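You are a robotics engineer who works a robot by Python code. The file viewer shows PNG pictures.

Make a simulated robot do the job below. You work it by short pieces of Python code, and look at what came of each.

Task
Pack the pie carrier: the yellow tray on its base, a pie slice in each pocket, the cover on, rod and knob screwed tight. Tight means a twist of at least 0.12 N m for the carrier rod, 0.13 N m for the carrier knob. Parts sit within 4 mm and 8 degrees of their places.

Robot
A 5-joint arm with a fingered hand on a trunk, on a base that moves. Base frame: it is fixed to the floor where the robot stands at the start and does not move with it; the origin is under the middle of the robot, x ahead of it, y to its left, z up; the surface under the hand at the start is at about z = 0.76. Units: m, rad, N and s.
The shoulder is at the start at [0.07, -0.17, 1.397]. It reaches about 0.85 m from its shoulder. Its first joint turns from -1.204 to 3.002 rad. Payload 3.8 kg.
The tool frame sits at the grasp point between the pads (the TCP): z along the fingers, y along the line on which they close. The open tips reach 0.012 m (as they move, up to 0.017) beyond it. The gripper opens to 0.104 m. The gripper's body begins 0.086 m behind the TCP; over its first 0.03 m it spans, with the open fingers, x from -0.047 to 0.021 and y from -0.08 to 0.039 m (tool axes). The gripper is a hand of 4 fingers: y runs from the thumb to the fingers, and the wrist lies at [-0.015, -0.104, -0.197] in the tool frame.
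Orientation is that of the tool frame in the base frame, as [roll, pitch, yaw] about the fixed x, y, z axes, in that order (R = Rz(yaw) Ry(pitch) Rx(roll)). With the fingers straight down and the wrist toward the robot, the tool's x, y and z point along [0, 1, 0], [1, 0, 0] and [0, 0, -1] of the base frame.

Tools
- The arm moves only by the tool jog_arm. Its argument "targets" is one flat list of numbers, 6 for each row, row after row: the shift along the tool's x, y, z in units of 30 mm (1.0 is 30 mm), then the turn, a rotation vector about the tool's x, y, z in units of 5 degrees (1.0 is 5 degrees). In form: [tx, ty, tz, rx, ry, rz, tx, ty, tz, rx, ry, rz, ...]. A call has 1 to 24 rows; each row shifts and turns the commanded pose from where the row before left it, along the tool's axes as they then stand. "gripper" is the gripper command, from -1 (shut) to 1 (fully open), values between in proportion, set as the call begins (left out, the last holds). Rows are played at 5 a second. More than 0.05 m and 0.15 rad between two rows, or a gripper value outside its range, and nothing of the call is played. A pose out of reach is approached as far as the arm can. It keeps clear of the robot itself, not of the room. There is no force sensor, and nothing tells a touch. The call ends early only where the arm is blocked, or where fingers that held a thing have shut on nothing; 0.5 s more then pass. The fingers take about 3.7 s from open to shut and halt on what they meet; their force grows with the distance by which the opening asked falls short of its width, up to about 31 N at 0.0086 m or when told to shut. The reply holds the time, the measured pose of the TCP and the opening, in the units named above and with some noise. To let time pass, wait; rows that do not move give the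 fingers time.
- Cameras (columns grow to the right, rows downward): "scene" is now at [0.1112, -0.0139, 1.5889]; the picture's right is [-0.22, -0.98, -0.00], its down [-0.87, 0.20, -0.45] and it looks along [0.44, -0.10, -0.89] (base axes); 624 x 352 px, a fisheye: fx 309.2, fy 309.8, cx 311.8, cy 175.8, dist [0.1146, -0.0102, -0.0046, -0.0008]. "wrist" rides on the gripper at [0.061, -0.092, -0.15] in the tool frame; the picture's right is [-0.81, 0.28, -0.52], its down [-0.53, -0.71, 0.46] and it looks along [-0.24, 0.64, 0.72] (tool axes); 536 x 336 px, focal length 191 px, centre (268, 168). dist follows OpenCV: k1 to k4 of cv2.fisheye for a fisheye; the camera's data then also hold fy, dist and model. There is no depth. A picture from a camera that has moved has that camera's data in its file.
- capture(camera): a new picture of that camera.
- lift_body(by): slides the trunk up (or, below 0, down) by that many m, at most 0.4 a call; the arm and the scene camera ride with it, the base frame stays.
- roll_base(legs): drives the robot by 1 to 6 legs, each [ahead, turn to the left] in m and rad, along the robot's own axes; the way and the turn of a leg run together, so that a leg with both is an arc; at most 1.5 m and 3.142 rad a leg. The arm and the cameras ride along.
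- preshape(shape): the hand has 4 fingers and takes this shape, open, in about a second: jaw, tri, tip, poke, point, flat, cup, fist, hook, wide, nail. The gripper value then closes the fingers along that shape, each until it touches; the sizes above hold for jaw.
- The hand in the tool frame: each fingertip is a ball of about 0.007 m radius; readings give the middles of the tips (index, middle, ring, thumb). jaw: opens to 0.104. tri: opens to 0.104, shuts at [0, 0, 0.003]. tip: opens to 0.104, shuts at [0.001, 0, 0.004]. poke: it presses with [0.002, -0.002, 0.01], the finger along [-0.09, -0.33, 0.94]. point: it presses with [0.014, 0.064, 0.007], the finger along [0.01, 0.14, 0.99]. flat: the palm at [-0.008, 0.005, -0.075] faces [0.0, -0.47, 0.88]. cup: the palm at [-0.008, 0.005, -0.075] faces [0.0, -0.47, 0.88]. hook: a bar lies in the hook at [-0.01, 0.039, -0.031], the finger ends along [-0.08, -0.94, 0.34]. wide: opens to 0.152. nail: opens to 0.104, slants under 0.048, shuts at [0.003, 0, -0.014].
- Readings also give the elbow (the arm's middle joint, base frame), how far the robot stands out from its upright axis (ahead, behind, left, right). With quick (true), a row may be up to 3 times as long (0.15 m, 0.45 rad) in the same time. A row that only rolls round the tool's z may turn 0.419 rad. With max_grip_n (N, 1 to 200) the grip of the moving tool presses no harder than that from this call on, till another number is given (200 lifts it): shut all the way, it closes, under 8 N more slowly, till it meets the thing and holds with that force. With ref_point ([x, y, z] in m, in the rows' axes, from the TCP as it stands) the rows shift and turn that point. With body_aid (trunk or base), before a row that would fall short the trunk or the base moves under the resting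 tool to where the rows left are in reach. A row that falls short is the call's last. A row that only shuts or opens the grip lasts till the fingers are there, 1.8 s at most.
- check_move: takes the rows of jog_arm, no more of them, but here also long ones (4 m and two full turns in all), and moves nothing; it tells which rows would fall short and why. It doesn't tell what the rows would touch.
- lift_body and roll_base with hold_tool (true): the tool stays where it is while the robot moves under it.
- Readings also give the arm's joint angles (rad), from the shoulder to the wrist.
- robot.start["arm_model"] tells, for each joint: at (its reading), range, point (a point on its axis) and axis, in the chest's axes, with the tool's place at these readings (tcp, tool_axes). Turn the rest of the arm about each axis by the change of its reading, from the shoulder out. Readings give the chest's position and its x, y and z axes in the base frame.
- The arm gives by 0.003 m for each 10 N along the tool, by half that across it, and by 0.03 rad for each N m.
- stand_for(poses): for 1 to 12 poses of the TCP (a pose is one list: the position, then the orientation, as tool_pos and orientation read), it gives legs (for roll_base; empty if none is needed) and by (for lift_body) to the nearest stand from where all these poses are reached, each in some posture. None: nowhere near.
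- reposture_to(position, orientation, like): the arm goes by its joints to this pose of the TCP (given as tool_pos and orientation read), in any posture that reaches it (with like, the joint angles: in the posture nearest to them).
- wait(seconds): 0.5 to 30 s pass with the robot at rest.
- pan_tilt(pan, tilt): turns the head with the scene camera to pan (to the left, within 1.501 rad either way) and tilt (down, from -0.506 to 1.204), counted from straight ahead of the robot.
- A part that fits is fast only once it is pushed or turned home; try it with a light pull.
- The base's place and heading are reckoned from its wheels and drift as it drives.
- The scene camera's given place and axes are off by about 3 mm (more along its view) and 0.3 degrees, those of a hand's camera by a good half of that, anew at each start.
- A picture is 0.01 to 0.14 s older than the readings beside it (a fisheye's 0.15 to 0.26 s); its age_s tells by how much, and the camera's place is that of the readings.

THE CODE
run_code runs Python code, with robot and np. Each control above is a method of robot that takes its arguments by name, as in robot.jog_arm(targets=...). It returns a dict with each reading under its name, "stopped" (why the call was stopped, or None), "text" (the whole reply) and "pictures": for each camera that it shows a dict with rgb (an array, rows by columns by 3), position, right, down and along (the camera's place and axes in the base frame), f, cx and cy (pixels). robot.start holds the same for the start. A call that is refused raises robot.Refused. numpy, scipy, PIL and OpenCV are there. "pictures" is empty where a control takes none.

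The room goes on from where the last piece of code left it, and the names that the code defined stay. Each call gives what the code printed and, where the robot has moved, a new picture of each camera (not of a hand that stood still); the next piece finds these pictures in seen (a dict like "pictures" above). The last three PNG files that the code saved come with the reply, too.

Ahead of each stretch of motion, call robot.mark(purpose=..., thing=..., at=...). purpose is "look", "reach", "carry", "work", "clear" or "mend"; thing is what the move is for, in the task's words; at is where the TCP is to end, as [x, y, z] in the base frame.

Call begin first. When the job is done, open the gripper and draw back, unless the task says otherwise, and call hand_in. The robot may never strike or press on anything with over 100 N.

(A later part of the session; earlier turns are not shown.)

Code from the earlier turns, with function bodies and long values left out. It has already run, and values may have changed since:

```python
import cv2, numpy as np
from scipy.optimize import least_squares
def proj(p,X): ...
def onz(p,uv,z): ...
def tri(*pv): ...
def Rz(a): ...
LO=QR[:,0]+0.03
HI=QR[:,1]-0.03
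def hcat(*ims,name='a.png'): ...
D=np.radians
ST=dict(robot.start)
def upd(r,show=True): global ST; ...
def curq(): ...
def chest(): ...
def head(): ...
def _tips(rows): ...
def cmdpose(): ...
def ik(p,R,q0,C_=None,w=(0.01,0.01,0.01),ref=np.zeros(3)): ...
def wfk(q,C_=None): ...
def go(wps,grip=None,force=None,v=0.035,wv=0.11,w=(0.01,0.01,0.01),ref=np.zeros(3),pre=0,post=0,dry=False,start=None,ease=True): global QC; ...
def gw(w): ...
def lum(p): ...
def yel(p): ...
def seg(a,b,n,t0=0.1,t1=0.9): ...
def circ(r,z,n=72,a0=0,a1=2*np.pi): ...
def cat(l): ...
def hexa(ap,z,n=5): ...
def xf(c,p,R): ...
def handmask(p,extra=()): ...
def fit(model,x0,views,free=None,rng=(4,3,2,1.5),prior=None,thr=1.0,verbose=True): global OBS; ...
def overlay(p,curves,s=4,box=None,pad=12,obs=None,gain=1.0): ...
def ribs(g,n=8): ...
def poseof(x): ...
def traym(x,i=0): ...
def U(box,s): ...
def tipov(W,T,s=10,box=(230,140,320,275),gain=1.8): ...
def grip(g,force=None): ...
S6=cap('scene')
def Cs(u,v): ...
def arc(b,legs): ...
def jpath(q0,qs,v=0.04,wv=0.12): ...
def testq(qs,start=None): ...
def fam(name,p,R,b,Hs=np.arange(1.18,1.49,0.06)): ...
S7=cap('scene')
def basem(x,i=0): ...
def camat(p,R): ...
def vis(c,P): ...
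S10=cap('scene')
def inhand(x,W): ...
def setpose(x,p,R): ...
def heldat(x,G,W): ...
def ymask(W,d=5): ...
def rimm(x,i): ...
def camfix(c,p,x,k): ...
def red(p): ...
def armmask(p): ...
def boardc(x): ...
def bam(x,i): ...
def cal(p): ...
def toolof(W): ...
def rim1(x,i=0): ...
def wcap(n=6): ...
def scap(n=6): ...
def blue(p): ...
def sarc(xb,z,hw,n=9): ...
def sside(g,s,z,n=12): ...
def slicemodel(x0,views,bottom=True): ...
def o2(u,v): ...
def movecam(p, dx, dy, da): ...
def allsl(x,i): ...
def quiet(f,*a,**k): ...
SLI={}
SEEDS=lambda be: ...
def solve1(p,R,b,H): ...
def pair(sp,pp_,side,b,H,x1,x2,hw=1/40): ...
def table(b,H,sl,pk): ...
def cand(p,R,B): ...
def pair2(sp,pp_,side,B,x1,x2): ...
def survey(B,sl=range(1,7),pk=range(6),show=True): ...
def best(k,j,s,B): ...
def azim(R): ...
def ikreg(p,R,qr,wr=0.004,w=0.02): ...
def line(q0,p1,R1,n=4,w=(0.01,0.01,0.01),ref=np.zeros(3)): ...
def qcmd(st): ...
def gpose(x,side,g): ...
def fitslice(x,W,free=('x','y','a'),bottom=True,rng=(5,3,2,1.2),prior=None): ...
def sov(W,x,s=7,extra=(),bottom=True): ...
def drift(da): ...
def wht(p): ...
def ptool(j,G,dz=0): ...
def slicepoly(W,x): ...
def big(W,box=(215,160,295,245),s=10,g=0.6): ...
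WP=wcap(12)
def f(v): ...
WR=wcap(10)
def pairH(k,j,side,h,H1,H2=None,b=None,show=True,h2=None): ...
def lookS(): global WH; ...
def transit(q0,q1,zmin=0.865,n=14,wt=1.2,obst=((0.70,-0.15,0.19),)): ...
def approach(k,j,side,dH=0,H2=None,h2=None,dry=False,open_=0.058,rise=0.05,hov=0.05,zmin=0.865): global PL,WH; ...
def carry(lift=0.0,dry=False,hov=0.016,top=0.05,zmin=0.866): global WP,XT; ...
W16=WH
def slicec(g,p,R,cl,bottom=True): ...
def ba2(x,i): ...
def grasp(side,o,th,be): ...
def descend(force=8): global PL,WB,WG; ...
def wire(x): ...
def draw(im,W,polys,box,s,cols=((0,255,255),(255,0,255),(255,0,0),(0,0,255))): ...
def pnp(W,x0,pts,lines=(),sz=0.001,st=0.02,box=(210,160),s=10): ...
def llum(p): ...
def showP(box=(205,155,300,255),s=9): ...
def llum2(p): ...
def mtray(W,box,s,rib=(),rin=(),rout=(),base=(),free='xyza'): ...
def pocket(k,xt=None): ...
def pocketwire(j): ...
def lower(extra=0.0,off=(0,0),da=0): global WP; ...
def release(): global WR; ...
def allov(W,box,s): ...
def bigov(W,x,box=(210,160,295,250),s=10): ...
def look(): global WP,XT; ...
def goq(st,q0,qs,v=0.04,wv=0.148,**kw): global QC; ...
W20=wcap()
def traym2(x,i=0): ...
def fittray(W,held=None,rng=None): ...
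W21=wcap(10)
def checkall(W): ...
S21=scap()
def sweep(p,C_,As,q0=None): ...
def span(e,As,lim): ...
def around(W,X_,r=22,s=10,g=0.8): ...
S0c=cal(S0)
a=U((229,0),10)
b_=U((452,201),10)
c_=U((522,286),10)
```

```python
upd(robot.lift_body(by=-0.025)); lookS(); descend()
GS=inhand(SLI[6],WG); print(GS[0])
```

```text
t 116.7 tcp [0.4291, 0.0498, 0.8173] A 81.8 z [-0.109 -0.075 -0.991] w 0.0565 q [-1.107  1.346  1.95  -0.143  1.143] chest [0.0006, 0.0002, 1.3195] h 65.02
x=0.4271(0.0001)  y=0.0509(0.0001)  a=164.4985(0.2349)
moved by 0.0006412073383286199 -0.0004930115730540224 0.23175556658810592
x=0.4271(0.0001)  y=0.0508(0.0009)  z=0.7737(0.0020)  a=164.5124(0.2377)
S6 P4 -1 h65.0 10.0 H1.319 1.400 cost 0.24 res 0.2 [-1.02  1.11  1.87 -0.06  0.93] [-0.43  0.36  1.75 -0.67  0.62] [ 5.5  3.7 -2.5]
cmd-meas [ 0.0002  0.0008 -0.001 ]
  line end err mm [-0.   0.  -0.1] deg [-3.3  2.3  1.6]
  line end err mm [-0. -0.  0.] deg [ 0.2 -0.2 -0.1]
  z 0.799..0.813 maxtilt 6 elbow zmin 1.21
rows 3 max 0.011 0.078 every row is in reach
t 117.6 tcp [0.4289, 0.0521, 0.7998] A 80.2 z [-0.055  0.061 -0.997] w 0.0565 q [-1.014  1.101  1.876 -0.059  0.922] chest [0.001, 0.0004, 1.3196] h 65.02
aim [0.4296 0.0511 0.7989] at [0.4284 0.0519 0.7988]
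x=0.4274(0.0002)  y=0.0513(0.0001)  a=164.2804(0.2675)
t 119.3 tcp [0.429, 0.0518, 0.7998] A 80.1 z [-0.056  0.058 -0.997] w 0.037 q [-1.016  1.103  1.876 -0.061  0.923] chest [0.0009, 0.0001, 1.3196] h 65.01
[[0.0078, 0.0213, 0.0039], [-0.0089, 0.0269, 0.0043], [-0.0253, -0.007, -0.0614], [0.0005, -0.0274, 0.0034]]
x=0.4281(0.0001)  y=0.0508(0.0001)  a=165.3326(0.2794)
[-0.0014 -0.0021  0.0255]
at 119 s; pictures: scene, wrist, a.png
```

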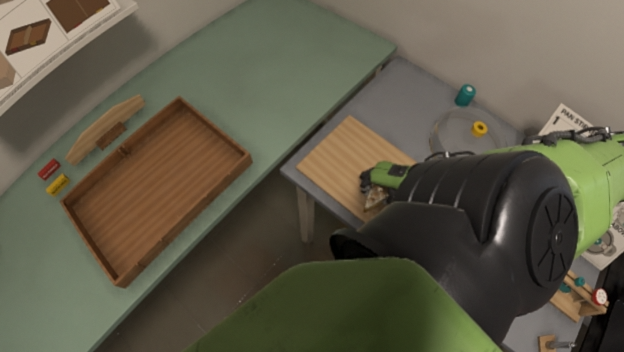

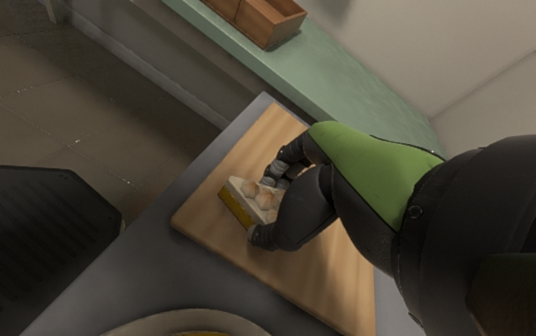

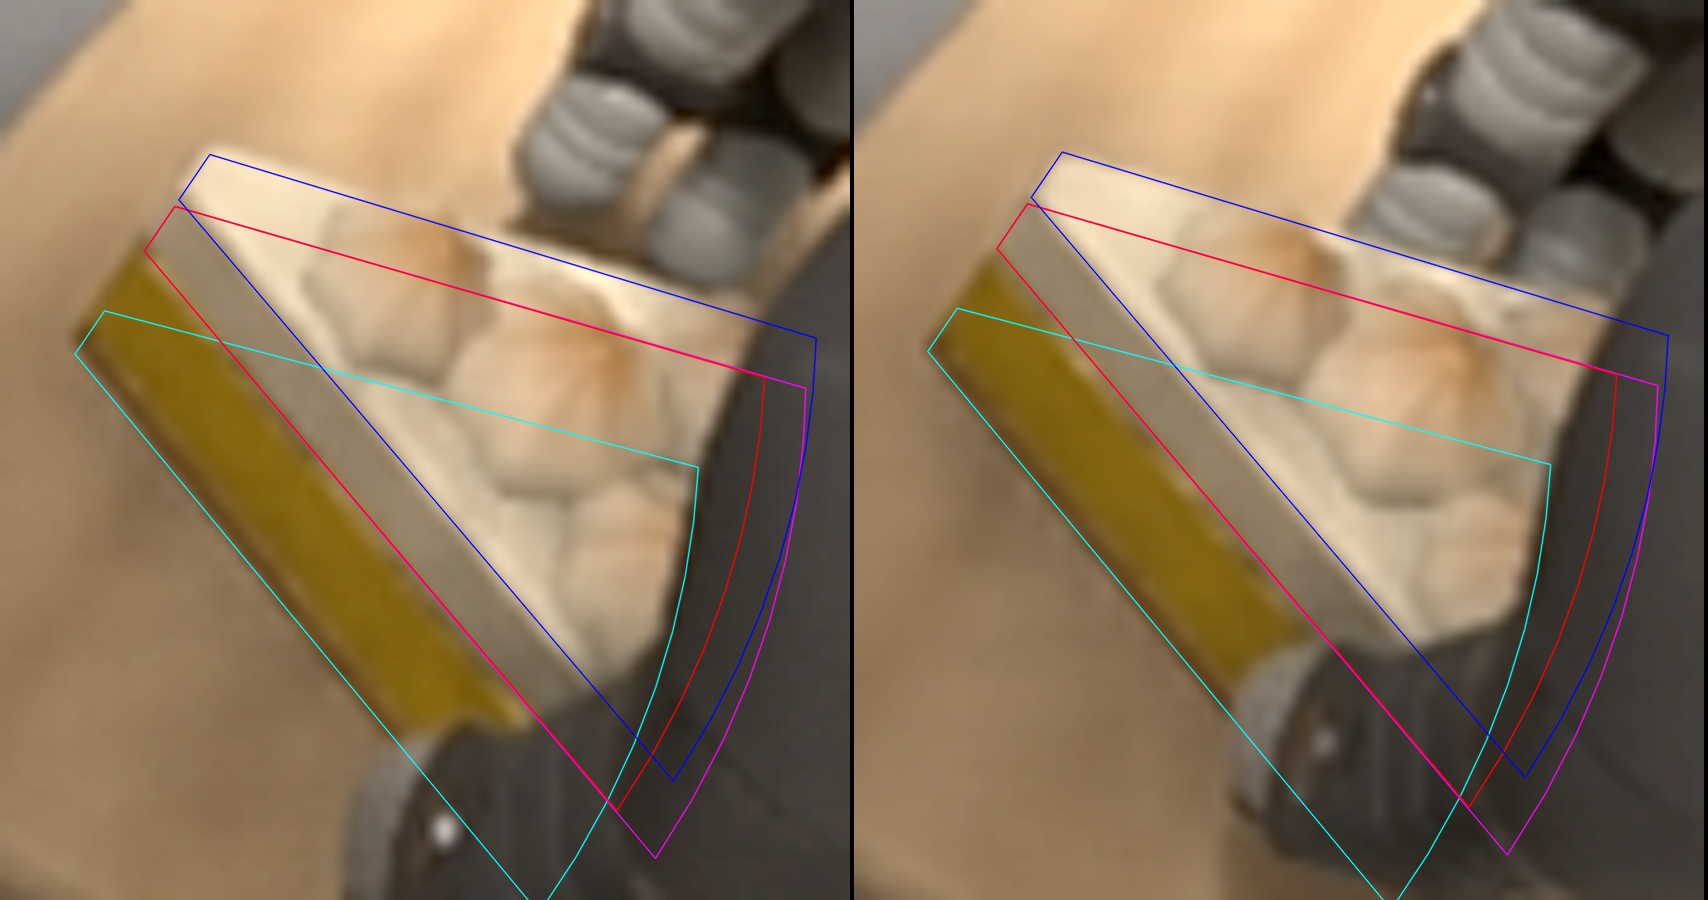

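```python
import inspect
print(ST.keys())
print(curq(), np.degrees(head()), chest()[0])
print(PL, GS)
```

```text
dict_keys(['stopped', 'text', 'time_s', 'tool_pos', 'orientation', 'width', 'shape', 'fingertips', 'joint angles', 'elbow', 'trunk travel left (down, up)', 'robot x, y, heading', 'stands out', 'chest position', 'chest axes', 'head pan, tilt', 'pictures', 'arm_model', "joints allow a turn about the tool's z of"])
[-1.016  1.103  1.876 -0.061  0.923] 65.01356679522013 [0.0009 0.0001 1.3196]
{'k': 6, 'j': 4, 'side': -1, 'v': array([-1.0157,  1.1064,  1.8713, -0.0587,  0.9285, -0.4344,  0.3562,  1.748 , -0.6658,  0.6247,  5.5292,  3.7444, -2.5002]), 'H2': 1.4, 'h2': np.float64(0.17453292519943295)} (array([-0.0014, -0.0021,  0.0255]), array([[ 0.9942,  0.0852,  0.0652],
       [ 0.0821, -0.9955,  0.048 ],
       [ 0.069 , -0.0424, -0.9967]]))
at 119 s; pictures: none, as the robot has not moved
```

```python
robot.mark(purpose='carry',thing='pie slice',at=[float(a) for a in ptool(4,GS)[0]])
upd(robot.lift_body(by=0.08))
Wl=wcap(6)
print(ST['fingertips'],ST['elbow'])
hcat(big(Wl,(150,110,400,300),4),name='a.png')
```

```text
t 120.8 tcp [0.4281, 0.0516, 0.8777] A 79.9 z [-0.053  0.058 -0.997] w 0.0358 q [-1.014  1.1    1.878 -0.068  0.922] chest [0.0003, 0.0002, 1.3994] h 65.02
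[[0.0079, 0.0205, 0.0043], [-0.0089, 0.0257, 0.0044], [-0.025, -0.0037, -0.0658], [0.0005, -0.0274, 0.0034]] [0.41, -0.239, 1.2902]
at 121 s; pictures: scene, wrist, a.png
```

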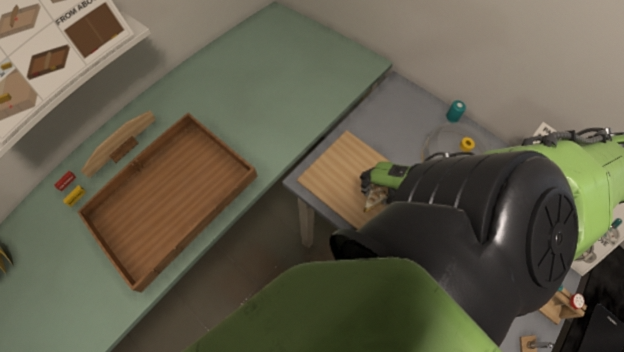

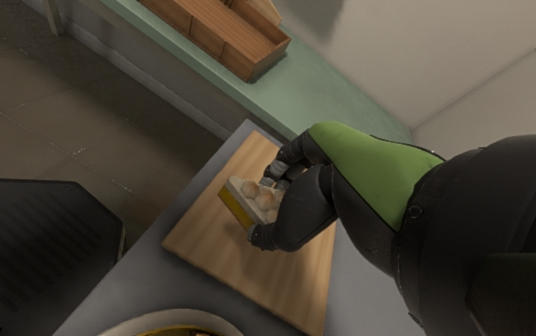

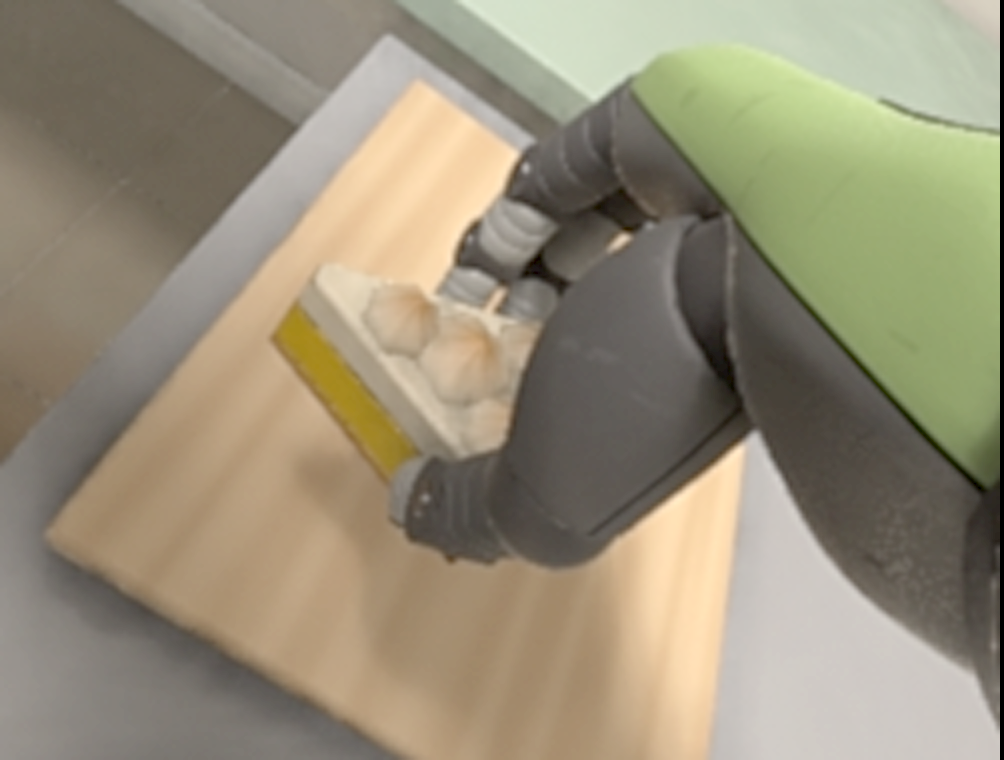

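```python
upd(robot.roll_base(legs=[[0,float(D(10)-head())]]))
carry(lift=0,zmin=0.868,top=0.055,dry=True)
```

```text
t 123.7 tcp [0.284, -0.3231, 0.8777] A 24.1 z [ 0.018  0.077 -0.997] w 0.0358 q [-1.014  1.101  1.878 -0.068  0.923] chest [-0.0001, 0.0001, 1.3994] h 9.28
  line end err mm [ 0. -0.  0.] deg [0.2 0.2 0.2]
  z 0.822..0.877 maxtilt 6 elbow zmin 1.10
    [ 0.29  -0.319  0.877] A 20 tilt 5 [-0.98  1.04  1.9  -0.13  0.92]
    [ 0.304 -0.305  0.873] A 12 tilt 5 [-0.9   0.92  1.94 -0.28  0.92]
    [ 0.321 -0.289  0.87 ] A 4 tilt 6 [-0.81  0.79  1.97 -0.44  0.89]
    [ 0.343 -0.268  0.868] A -4 tilt 6 [-0.7   0.64  2.   -0.6   0.84]
    [ 0.367 -0.247  0.868] A -8 tilt 6 [-0.59  0.52  2.   -0.74  0.76]
    [ 0.39  -0.227  0.862] A -11 tilt 5 [-0.48  0.42  1.97 -0.84  0.68]
    [ 0.391 -0.226  0.831] A -11 tilt 5 [-0.45  0.37  1.85 -0.76  0.64]
    [ 0.391 -0.226  0.822] A -10 tilt 5 [-0.44  0.36  1.81 -0.73  0.63]
rows 8 max 0.032 0.143 every row is in reach
at 124 s; pictures: scene, wrist
```

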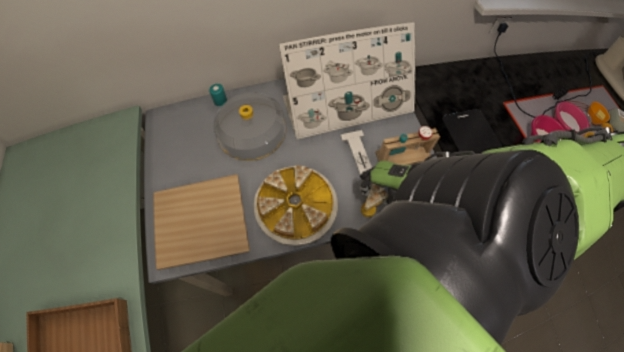

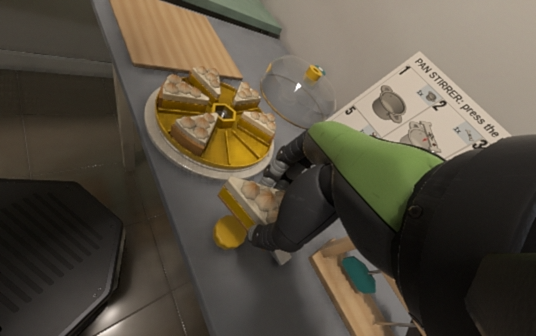

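```python
W30=wcap(12); S30=scap(10)
carry(lift=0,zmin=0.868,top=0.055)
```

```text
line end err mm [ 0. -0.  0.] deg [0.2 0.2 0.2]
  z 0.822..0.877 maxtilt 6 elbow zmin 1.10
rows 8 max 0.032 0.143 every row is in reach
t 126.4 tcp [0.391, -0.2264, 0.8233] A -10.3 z [ 0.054  0.057 -0.997] w 0.0359 q [-0.44   0.361  1.82  -0.731  0.628] chest [0.0002, 0.0, 1.3984] h 9.33
x=0.4091(0.0001)  y=-0.1589(0.0001)  z=0.7844(0.0002)  a=14.0099(0.0540)
  n/rms [(27, 0.76), (35, 0.21), (18, 1.06), (16, 0.85)]
tips [[0.0079, 0.0205, 0.0043], [-0.0089, 0.0257, 0.0044], [-0.025, -0.0037, -0.0658], [0.0005, -0.0274, 0.0034]] cmd [ 0.3919 -0.2254  0.821 ] tool [ 0.3916 -0.2271  0.823 ]
held in pocket frame [ 0.0041 -0.001   0.0157] [ 0.2942 -0.0008  0.9599]
at 126 s; pictures: scene, wrist, b.png
```

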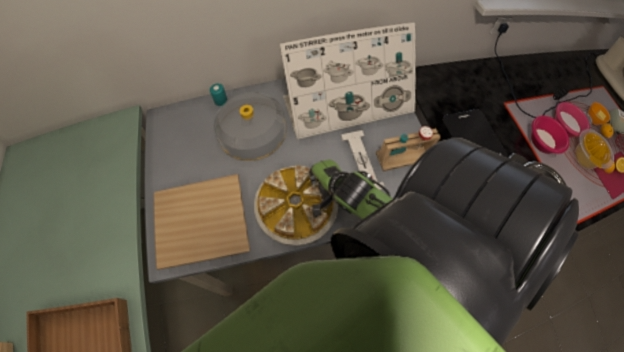

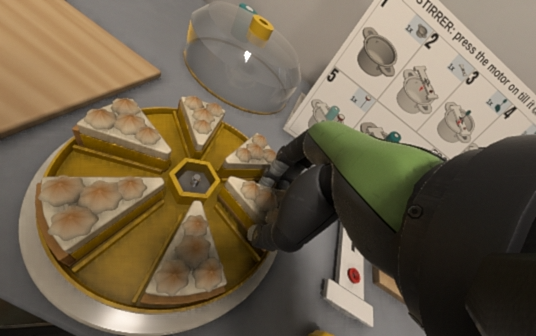

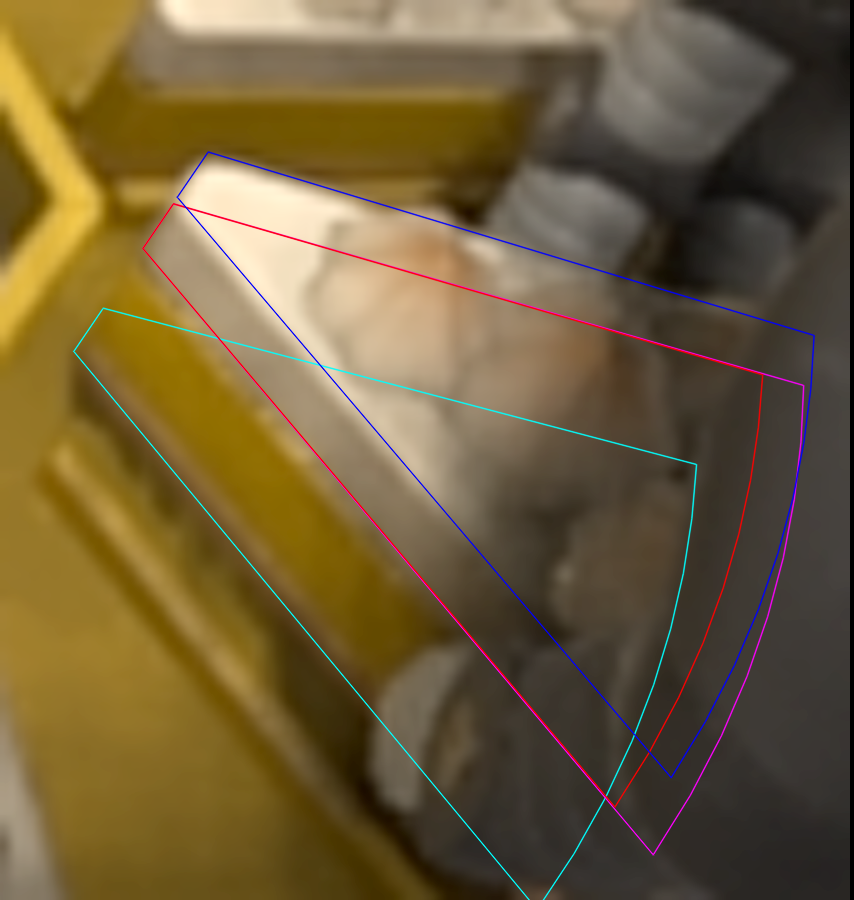

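```python
hcat(allov(WP,(10,80,300,336),4),name='b.png')
```

```text
at 126 s; pictures: b.png
```

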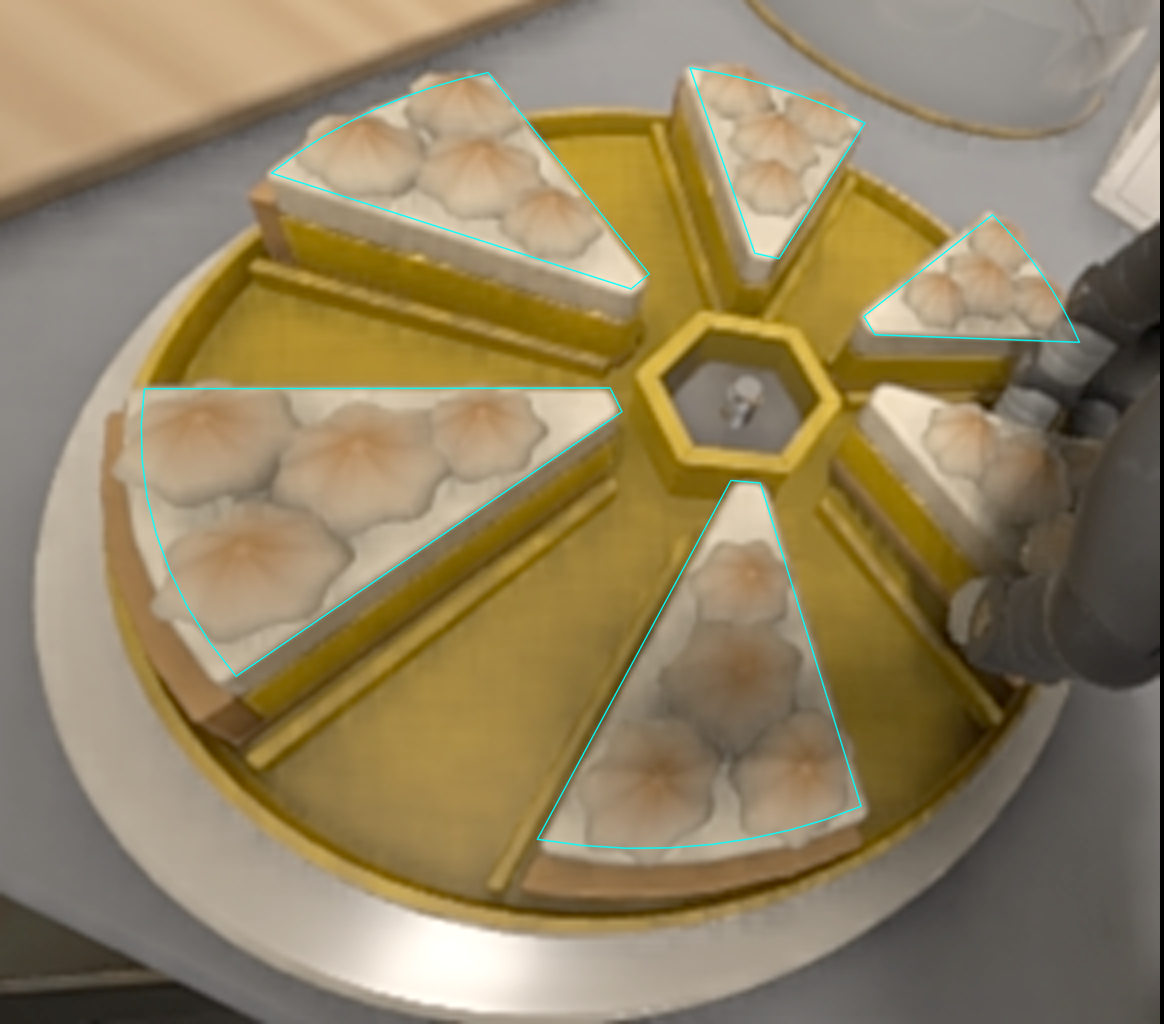

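```python
W31=WP
lower()
```

```text
line end err mm [ 0. -0.  0.] deg [0.6 0.4 0.1]
  line end err mm [ 0. -0.  0.] deg [0.7 0.5 0.1]
  z 0.806..0.820 maxtilt 5 elbow zmin 1.10
rows 5 max 0.005 0.011 every row is in reach
t 127.5 tcp [0.39, -0.2297, 0.8069] A -10.9 z [ 0.058  0.069 -0.996] w 0.0359 q [-0.433  0.354  1.758 -0.674  0.637] chest [0.0002, 0.0001, 1.3985] h 9.33
cmd [ 0.3893 -0.2294  0.8063] tool [ 0.3907 -0.2298  0.8074] [[0.0079, 0.0205, 0.0043], [-0.0089, 0.0257, 0.0044], [-0.025, -0.0037, -0.0658], [0.0005, -0.0274, 0.0034]]
held in pocket frame [ 0.0015 -0.0008  0.0001] [ 0.27   -0.6522  0.3787]
at 128 s; pictures: scene, wrist, b.png
```

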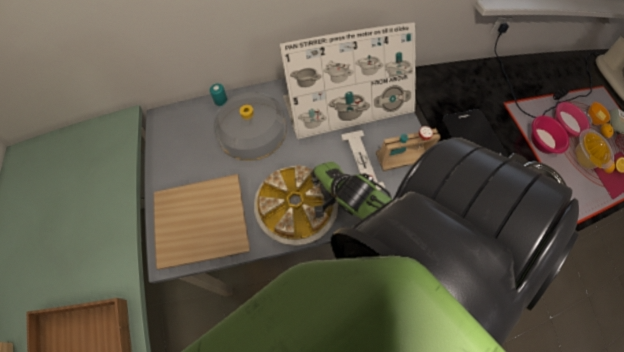

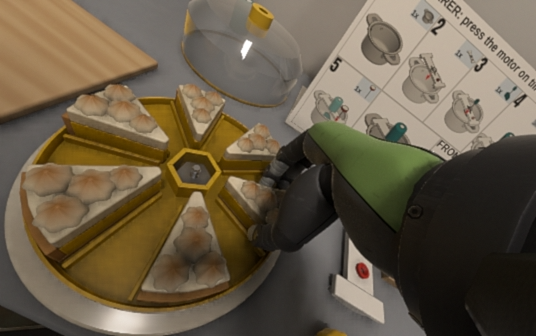

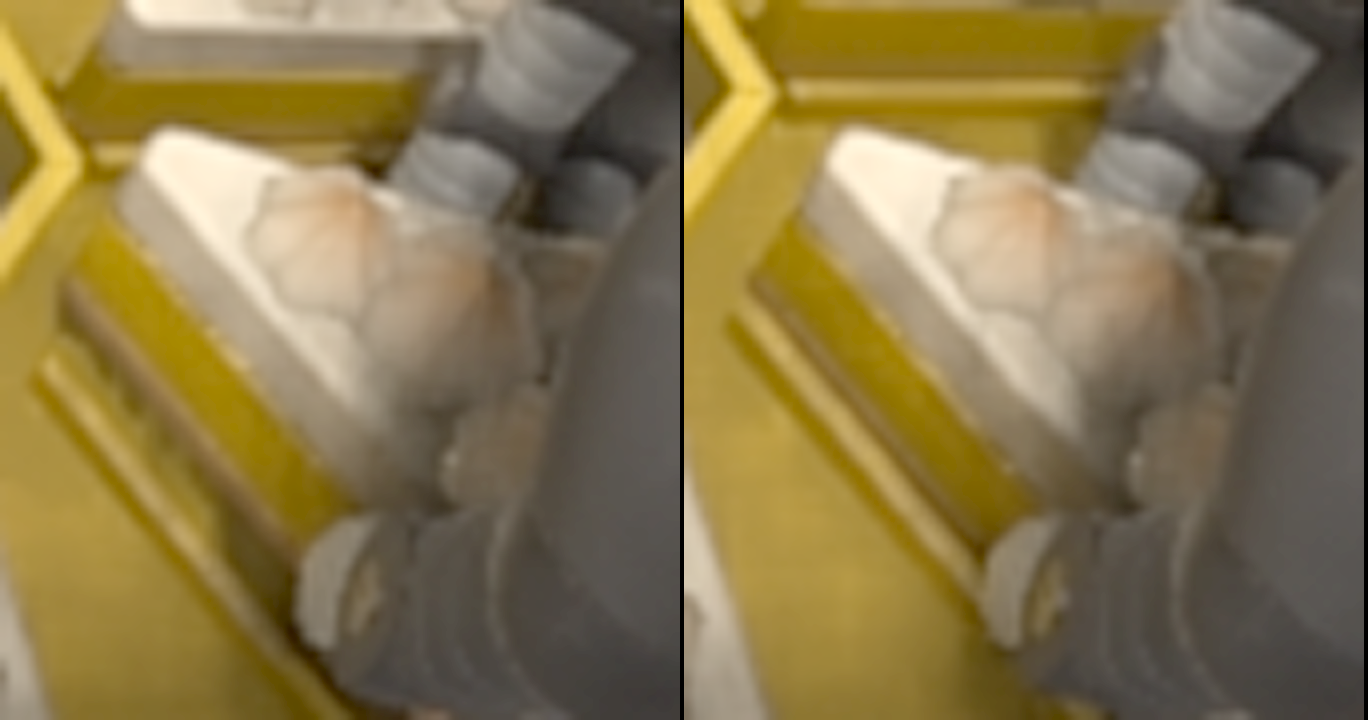

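```python
release()
XT=fittray(WR); checkall(WR)
```

```text
t 128.8 tcp [0.3898, -0.2288, 0.8063] A -11.2 z [ 0.053  0.071 -0.996] w 0.052 q [-0.431  0.353  1.754 -0.675  0.641] chest [0.0001, 0.0, 1.3984] h 9.33
[[0.0091, 0.0327, 0.0049], [-0.0095, 0.0329, 0.0045], [-0.0247, -0.0068, -0.0567], [-0.0005, -0.0333, 0.003]]
x=0.4108(0.0001)  y=-0.1587(0.0001)  z=0.7839(0.0002)  a=14.1506(0.0493)
  n/rms [(21, 0.72), (38, 0.21), (13, 0.99), (12, 0.98)]
x=0.3590(0.0001)  y=-0.1052(0.0001)  a=-46.2215(0.1550)
   -> 2 [-0.0002  0.0001  0.    ] -0.4
x=0.4788(0.0002)  y=-0.1418(0.0001)  a=-165.7338(0.2296)
   -> 0 [0.0042 0.0003 0.    ] 0.1
x=0.4619(0.0002)  y=-0.2102(0.0001)  a=134.7681(0.2968)
   -> 5 [ 0.0017 -0.0008  0.    ] 0.6
x=0.4298(0.0001)  y=-0.0879(0.0002)  a=-106.6946(0.1851)
   -> 1 [ 0.001 -0.001  0.   ] -0.8
x=0.3387(0.0002)  y=-0.1778(0.0001)  a=14.3760(0.1653)
   -> 3 [-0.0003 -0.0009  0.    ] 0.2
x=0.3910(0.0001)  y=-0.2297(0.0001)  a=74.6845(0.3980)
   -> 4 [ 0.0006 -0.0004  0.    ] 0.5
at 129 s; pictures: scene, wrist, b.png
```

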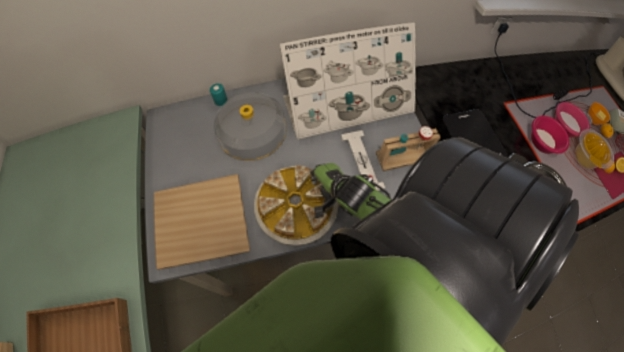

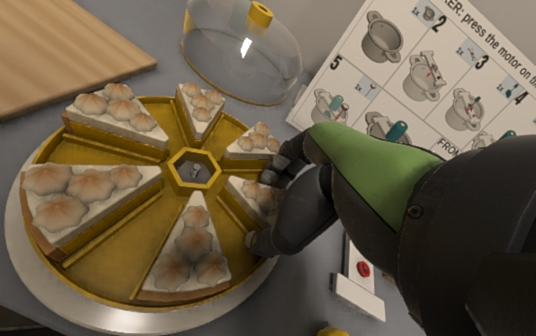

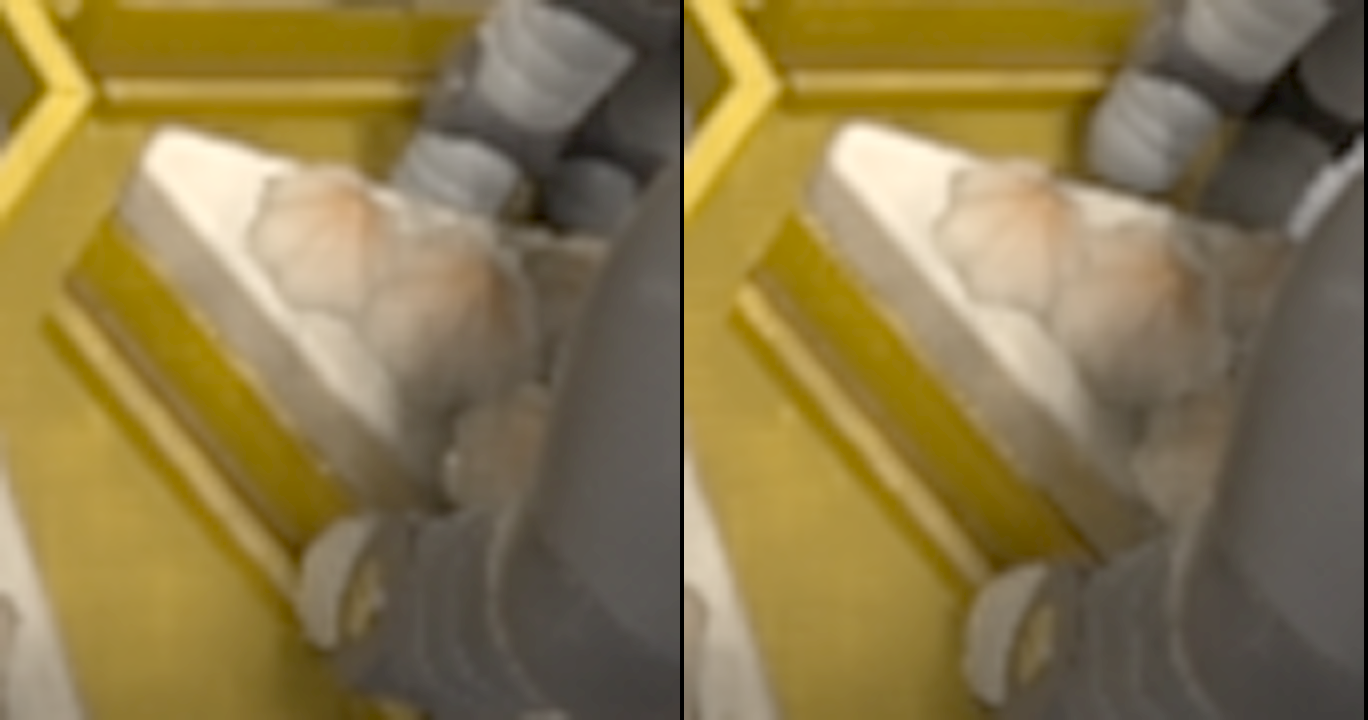

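```python
W32=WR
RODP=np.array([0.239,-0.516,0.82])
names=[k for k,v in globals().items() if isinstance(v,dict) and 'rgb' in v and 'position' in v]
for k in names:
    W=globals()[k]
    try:
        uv=proj(W,RODP); d=(RODP-np.array(W['position']))@np.array(W['along'])
        h,w=W['rgb'].shape[:2]
        if d>0 and 0<uv.ravel()[0]<w and 0<uv.ravel()[1]<h: print(k,uv,round(d,2))
    except Exception as e: print(k,e)
```

```text
S0 [479.1953 224.6886] 0.79
S1 [517.0946 280.1311] 0.72
S2 [517.0686 280.0169] 0.72
S3 [571.3384 262.9964] 0.53
S6 [571.4548 263.1672] 0.53
S7 [521.4764 278.9119] 0.7
S8 [539.127  331.7036] 0.64
S9 [501.7905 233.6013] 0.76
S10 [501.7607 233.5862] 0.76
S [501.7607 233.5862] 0.76
w 'int' object is not subscriptable
S14 [500.7157 235.3902] 0.75
S15 [525.9296 275.5246] 0.7
W16 [252.1116  23.177 ] 0.63
S16 [525.8914 275.4495] 0.7
Wm [402.5268 152.6917] 0.47
W17 [376.0762 164.1084] 0.53
W20 [384.6625 335.0551] 0.43
S21 [548.1372 311.1934] 0.63
S22 [555.3399 346.0375] 0.59
W23 [380.0032 130.9479] 0.41
S0c [478.0551 226.4947] 0.79
S30 [433.5992 182.7156] 0.85
at 129 s; pictures: none, as the robot has not moved
```

```python
hcat(around(S0c,RODP,30,8),around(S21,RODP,30,8),around(S10,RODP,30,8),name='a.png')
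hcat(around(S6,RODP,40,6),around(S7,RODP,30,8),around(W16,RODP,30,8),name='b.png')
KN=np.array([0.283,-0.321,0.775])
hcat(around(W30,KN,24,10),around(W21,KN,24,10),around(W20,KN,24,10),name='c.png')
```

```text
box 448 196; box 518 281; box 471 203; box 531 223; box 491 248; box 222 0; box 203 209; box 325 288; box 283 288;
at 129 s; pictures: a.png, b.png, c.png
```

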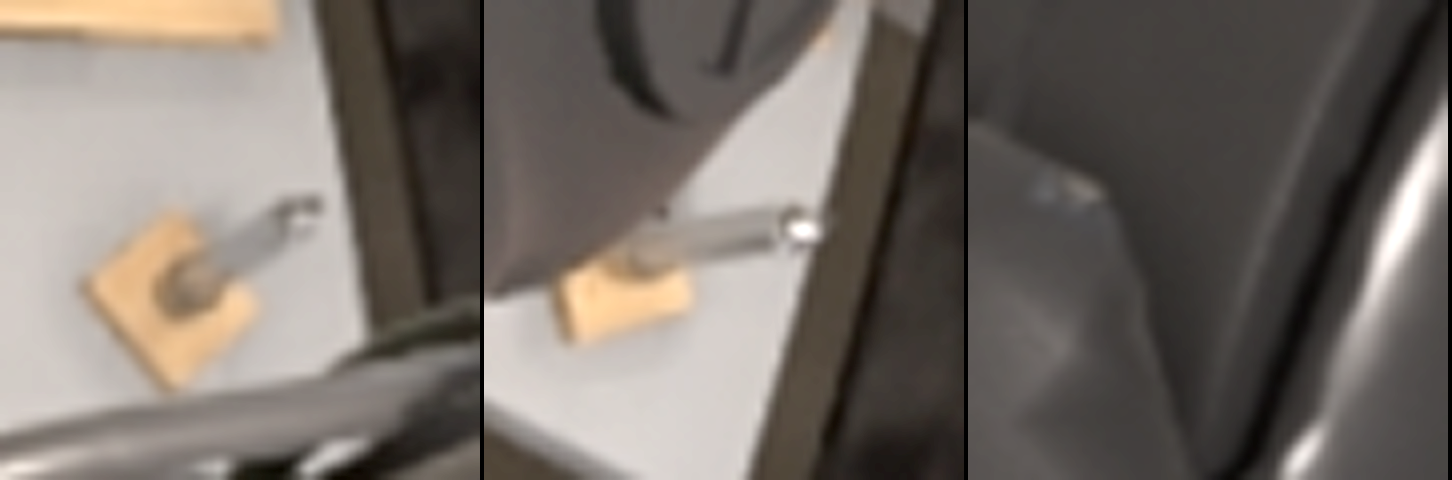

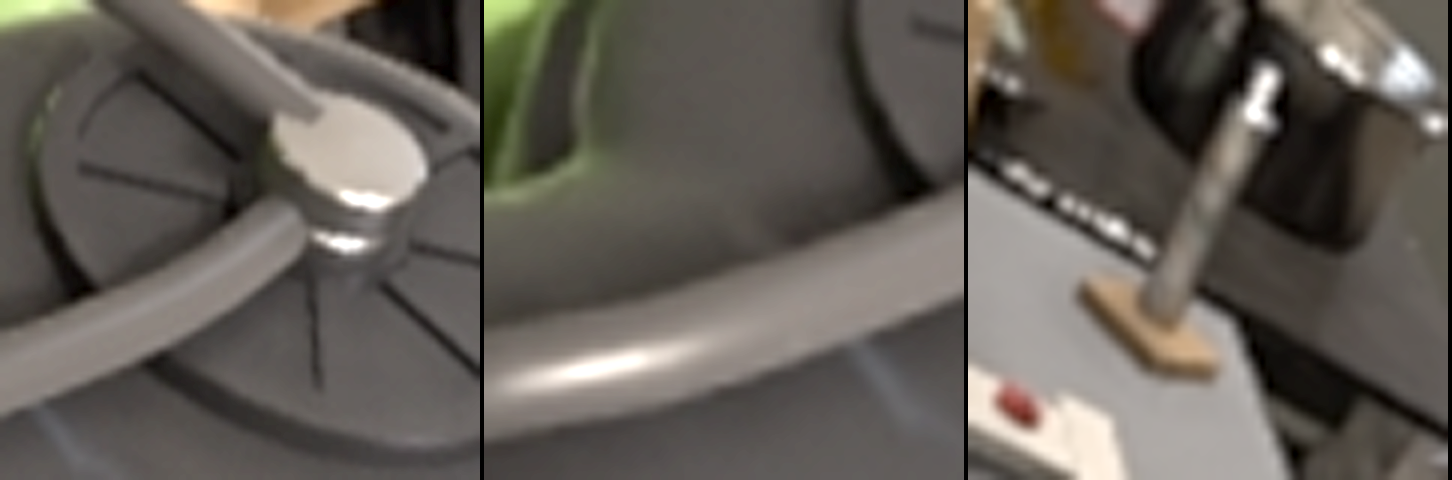

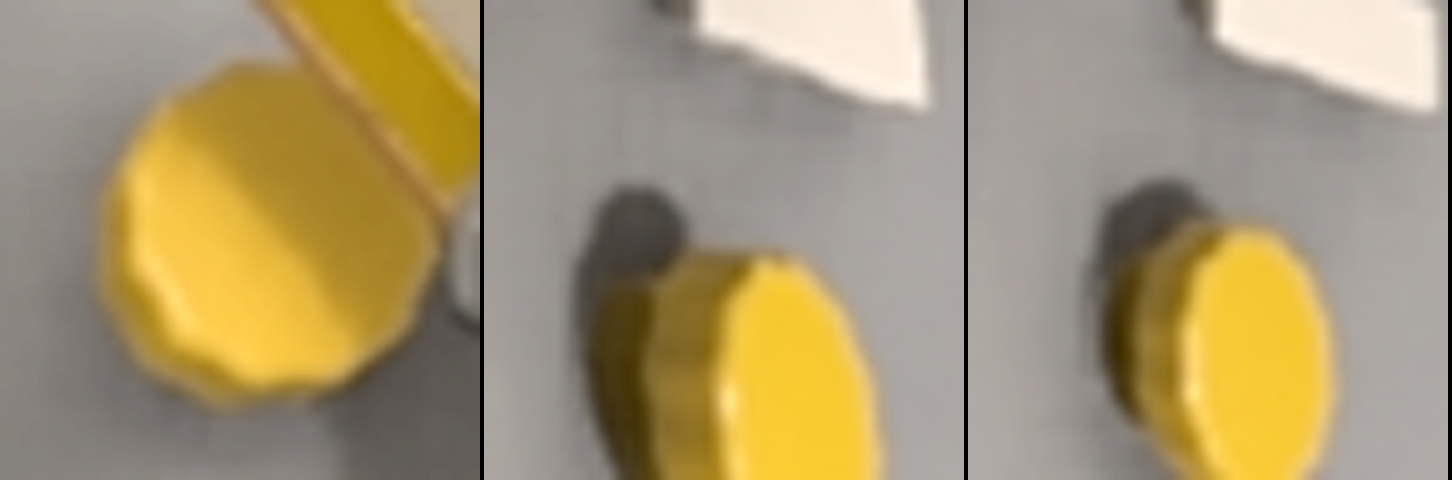

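```python
import time
def Cof(b,h,H): return np.array([b[0],b[1],H]),Rz(h)
def ikup(p,C_,up=(0,0,-1),seeds=None,wt=0.3,ref=np.zeros(3)):
    """position + world-up direction in the tool frame; yaw free"""
    out=[]; up=np.array(up,float)
    def f(q):
        pp,RR=wfk(q,C_); return np.r_[(pp+RR@ref-p)*10,wt*(RR[2]-up)]
    for sd in seeds or [[0.4,0.1,1.3,-1,0],[-0.4,0.4,1.7,-0.7,0.6],[-0.5,0.7,2.0,-1.4,1.9],[0.4,0.7,1.1,-1.6,1.7],[0.4,0.3,0.9,-1.8,2.6],[-0.8,1.1,1.8,-0.2,0.9]]:
        s=least_squares(f,np.clip(sd,LO+1e-3,HI-1e-3),bounds=(LO,HI),max_nfev=60)
        if not any(np.abs(s.x-o[0]).max()<0.05 for o in out): out.append((s.x,np.linalg.norm(s.fun[:3])/10,np.degrees(np.linalg.norm(s.fun[3:])/wt),np.degrees(azim(wfk(s.x,C_)[1]))))
    return sorted(out,key=lambda o:o[1]*1000+o[2])
def pr(name,o,n=2):
    for q,ep,er,A in o[:n]: print('  ',name,np.round(q,2),'ep %.4f tilt err %.1f A %.0f'%(ep,er,A))
print(LO,HI)
t=time.time()
pr('rod now',ikup(np.array([0.239,-0.518,0.843]),chest()))
b=(-0.11,-0.087);h=D(53)
for H in (1.2,1.3,1.4):
    print(H)
    pr('rod',ikup(np.array([0.239,-0.518,0.843]),Cof(b,h,H)))
    pr('knob',ikup(np.array([0.283,-0.321,0.782]),Cof(b,h,H)))
    pr('cover',ikup(np.array([0.70,-0.151,0.862]),Cof(b,h,H)))
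    pr('coverplace',ikup(np.array([0.41,-0.156,0.875]),Cof(b,h,H)))
print(time.time()-t, ST['trunk travel left (down, up)'],ST['stands out'])
```

```text
[-1.1219 -0.3714  0.35   -1.9771 -2.972 ] [2.9371 2.5356 2.4833 1.9771 2.972 ]
   rod now [-0.93  1.01  1.7  -0.89  2.15] ep 0.0000 tilt err 0.0 A -68
1.2
   rod [-1.12  0.78  1.83 -1.98 -1.02] ep 0.0171 tilt err 92.9 A -129
   rod [-0.24  0.77  0.35 -1.98 -0.07] ep 0.0274 tilt err 104.2 A -94
   knob [-1.12  0.96  2.36 -1.97  2.72] ep 0.0012 tilt err 18.0 A -61
   knob [ 0.21  0.62  0.35 -1.98 -0.35] ep 0.0711 tilt err 97.4 A -105
   cover [ 0.67  0.86  0.86 -1.63  1.42] ep 0.0000 tilt err 0.0 A -62
   cover [-0.79  1.65  1.42 -0.48  2.11] ep 0.0036 tilt err 20.4 A 11
   coverplace [-0.73  1.25  2.48 -1.98  2.09] ep 0.0040 tilt err 21.3 A -22
1.3
   rod [-1.12  0.76  1.79 -1.9   2.88] ep 0.0025 tilt err 39.9 A -86
   rod [-0.17  0.71  0.35 -1.98  1.61] ep 0.0111 tilt err 71.1 A -78
   knob [-1.12  0.88  2.08 -1.41  2.58] ep 0.0001 tilt err 1.9 A -54
   knob [ 0.19  0.58  0.35 -1.98  0.89] ep 0.0145 tilt err 78.9 A -75
   cover [ 0.59  0.79  0.67 -1.27  1.37] ep 0.0000 tilt err 0.0 A -52
   coverplace [-1.11  1.54  2.26 -1.34  2.45] ep 0.0004 tilt err 7.0 A -8
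1.4
   rod [-1.12  0.71  1.59 -1.29  2.81] ep 0.0013 tilt err 17.6 A -78
   knob [-0.8   0.59  1.68 -1.32  2.44] ep 0.0000 tilt err 0.0 A -67
   cover [ 0.54  0.72  0.35 -0.6   1.05] ep 0.0005 tilt err 4.1 A -24
   coverplace [-0.58  0.78  1.93 -1.35  1.8 ] ep 0.0000 tilt err 0.0 A -25
   coverplace [-0.94  1.18  1.7  -0.09  1.14] ep 0.0000 tilt err 0.0 A 56
1.990936279296875 [-0.851, 0.089] [0.407, 0.272, 0.309, 0.348]
at 129 s; pictures: none, as the robot has not moved
```

```python
for X in ([-0.36,-0.28,0.0],[-0.45,-0.05,0],[-0.15,-0.42,0]):
    print(X)
    for k in names:
        W=globals()[k]
        try:
            uv=proj(W,np.array(X)); d=(np.array(X)-np.array(W['position']))@np.array(W['along'])
            hh,ww=W['rgb'].shape[:2]
            if d>0 and 0<uv.ravel()[0]<ww and 0<uv.ravel()[1]<hh: print('  ',k,np.round(uv),round(d,2),end=';')
        except Exception as e: pass
    print()
print(names)
```

```text
[-0.36, -0.28, 0.0]
   W16 [276. 180.] 1.5;
[-0.45, -0.05, 0]
   W16 [297. 203.] 1.48;
[-0.15, -0.42, 0]
   W16 [247. 168.] 1.4;   Wm [307. 298.] 1.01;   W17 [299. 292.] 1.08;   W23 [284. 302.] 0.93;   S30 [405. 324.] 1.41;
['v', 'S0', 'W0', 'S1', 'W1', 'S2', 'W2', 'S3', 'W3', 'W', 'W4', 'W5', 'W6', 'S6', 'S7', 'W7', 'S8', 'W8', 'S9', 'W9', 'S10', 'W10', 'W10b', 'S', 'W6b', 'W7b', 'W10c', 'w', 'W11', 'W12', 'w1', 'W13', 'W14', 'S14', 'W15', 'S15', 'WH', 'WG', 'WL', 'WP', 'WR', 'W16', 'S16', 'WB', 'Wm', 'W17', 'W18', 'W19', 'W20', 'W21', 'S21', 'W22', 'S22', 'W23', 'S0c', 'Wl', 'W30', 'S30', 'W31', 'W32']
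at 129 s; pictures: none, as the robot has not moved
```

```python
RK=np.array([0.35,-0.52,0.82])
hcat(around(S0c,RK,50,5),around(S30,RK,50,5),around(W16,RK,50,5),name='a.png')
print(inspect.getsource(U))
```

```text
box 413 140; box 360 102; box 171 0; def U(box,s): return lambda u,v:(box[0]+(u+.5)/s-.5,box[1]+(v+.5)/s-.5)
at 129 s; pictures: a.png
```

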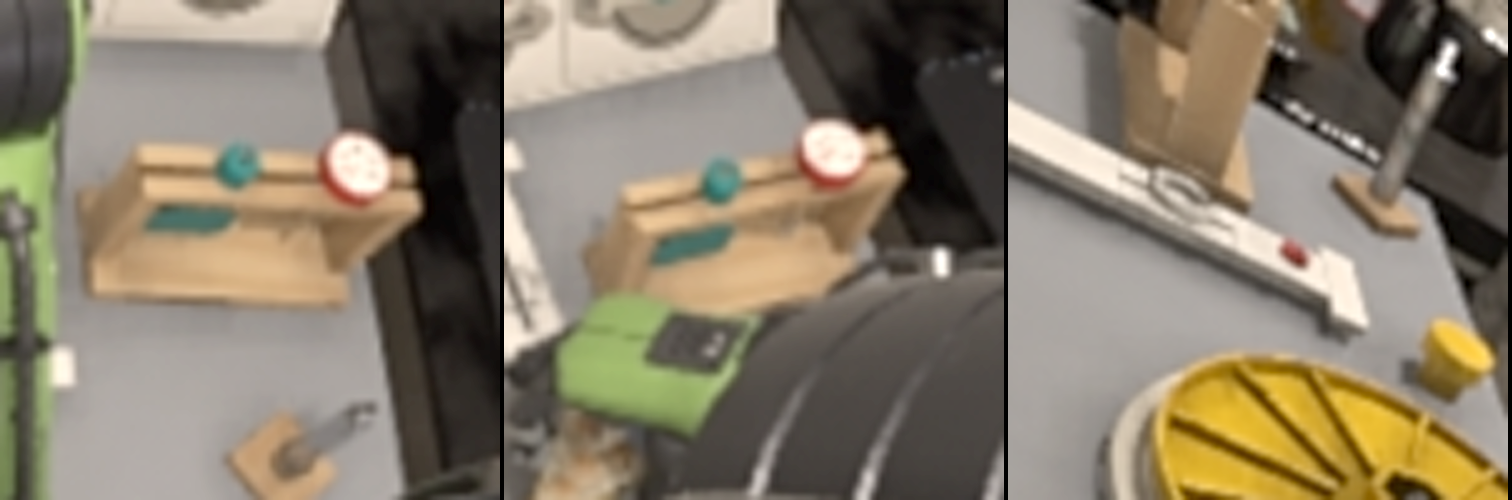

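```python
u0=U((413,140),5);u1=U((360,102),5)
for a in [(92,298),(345,306),(80,195)]: print('foot',onz(S0c,u0(*a),0.762))
for a,b_ in [((238,160),(720-504,178)),((358,163),(832-504,150)),((143,180),(632-504,212)),((137,146),(622-504,188)),((420,195),(905-504,166))]:
    print(tri((S0c,u0(*a)),(S30,u1(*b_))), onz(S0c,u0(*a),0.90))
```

```text
foot [ 0.3653 -0.4402  0.762 ]
foot [ 0.3207 -0.6019  0.762 ]
foot [ 0.4308 -0.4589  0.762 ]
(array([ 0.4259, -0.5673,  0.7707]), [array([-0.1,  0.3]), array([-0. , -0.3])]) [ 0.3776 -0.4804  0.9   ]
(array([ 0.3913, -0.6202,  0.8092]), [array([-0.1,  0.4]), array([-0.1, -0.4])]) [ 0.3603 -0.5504  0.9   ]
(array([ 0.3648, -0.4006,  0.9398]), [array([ 0.4, -0.6]), array([-0.2,  0.7])]) [ 0.3786 -0.4223  0.9   ]
(array([ 0.4553, -0.5109,  0.7606]), [array([ 0. , -0.1]), array([-0. ,  0.1])]) [ 0.3978 -0.4272  0.9   ]
(array([ 0.4284, -0.8288,  0.5937]), [array([0. , 0.7]), array([-0.3, -0.7])]) [ 0.3342 -0.579   0.9   ]
at 129 s; pictures: none, as the robot has not moved
```

```python
ROD=np.array([0.239,-0.518,0.843])
st=cmdpose(); q0=qcmd(st)
qs=line(q0,st[0]+[0,0,0.05],st[1],3)
qg=ikup(ROD,chest())[0][0]; qh=ik(ROD+[0,0,0.06],wfk(qg)[1],qg)[0]
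qs+=transit(qs[-1],qh,0.895,obst=((0.385,-0.44,0.11),))
goq(st,q0,qs,v=0.04,dry=True)
```

```text
line end err mm [-0.  0. -0.] deg [-0.6 -0.4 -0.4]
  z 0.825..0.903 maxtilt 8 elbow zmin 1.10
    [ 0.389 -0.229  0.825] A -11 tilt 5 [-0.45  0.38  1.83 -0.74  0.66]
    [ 0.388 -0.233  0.863] A -12 tilt 5 [-0.49  0.44  1.97 -0.84  0.73]
    [ 0.382 -0.251  0.893] A -12 tilt 5 [-0.56  0.57  2.08 -0.88  0.86]
    [ 0.363 -0.284  0.895] A -19 tilt 3 [-0.63  0.69  2.1  -0.94  1.07]
    [ 0.343 -0.316  0.896] A -26 tilt 2 [-0.69  0.79  2.1  -0.99  1.28]
    [ 0.323 -0.344  0.896] A -34 tilt 3 [-0.76  0.88  2.11 -1.05  1.48]
    [ 0.302 -0.37   0.895] A -42 tilt 3 [-0.82  0.94  2.1  -1.11  1.66]
    [ 0.284 -0.4    0.895] A -50 tilt 3 [-0.88  1.01  2.08 -1.16  1.84]
    [ 0.272 -0.436  0.896] A -58 tilt 3 [-0.94  1.08  2.04 -1.18  2.03]
    [ 0.259 -0.472  0.899] A -64 tilt 5 [-1.01  1.15  2.   -1.19  2.21]
    [ 0.244 -0.507  0.902] A -69 tilt 7 [-1.1   1.22  1.94 -1.19  2.38]
    [ 0.239 -0.518  0.903] A -70 tilt 8 [-1.12  1.24  1.93 -1.18  2.43]
rows 12 max 0.039 0.143 every row is in reach
at 129 s; pictures: scene, wrist
```

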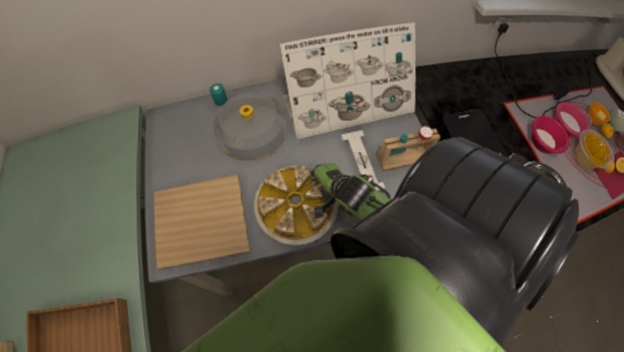

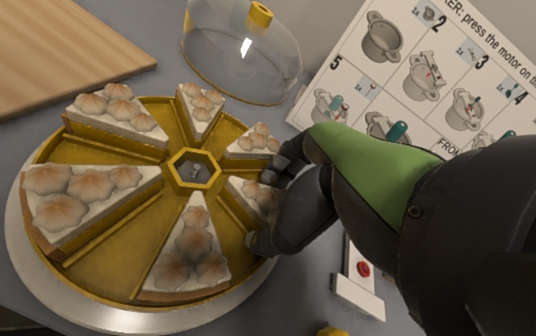

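```python
robot.mark(purpose='reach',thing='carrier rod',at=[float(a) for a in ROD])
st=cmdpose(); q0=qcmd(st)
qs=line(q0,st[0]+[0,0,0.05],st[1],3)
o=ikup(ROD+[0,0.006,0.052],chest()); pr('hover',o); qh=o[0][0]
qs+=transit(qs[-1],qh,0.893,obst=((0.385,-0.44,0.11),))
goq(st,q0,qs,v=0.04)
W33=wcap(12); S33=scap(8)
hcat(big(W33,(200,150,330,290),7),name='b.png')
```

```text
line end err mm [-0.  0. -0.] deg [-0.6 -0.4 -0.4]
   hover [-1.12  1.23  1.91 -1.12  2.48] ep 0.0004 tilt err 4.9 A -72
   hover [ 0.4   0.69  0.35 -1.98  1.92] ep 0.0093 tilt err 39.3 A -146
  z 0.825..0.895 maxtilt 5 elbow zmin 1.10
rows 12 max 0.038 0.142 every row is in reach
t 131.7 tcp [0.24, -0.5115, 0.8929] A -72.5 z [ 0.028 -0.082 -0.996] w 0.0521 q [-1.103  1.21   1.908 -1.122  2.461] chest [-0.0, 0.0001, 1.3984] h 9.33
at 132 s; pictures: scene, wrist, b.png
```

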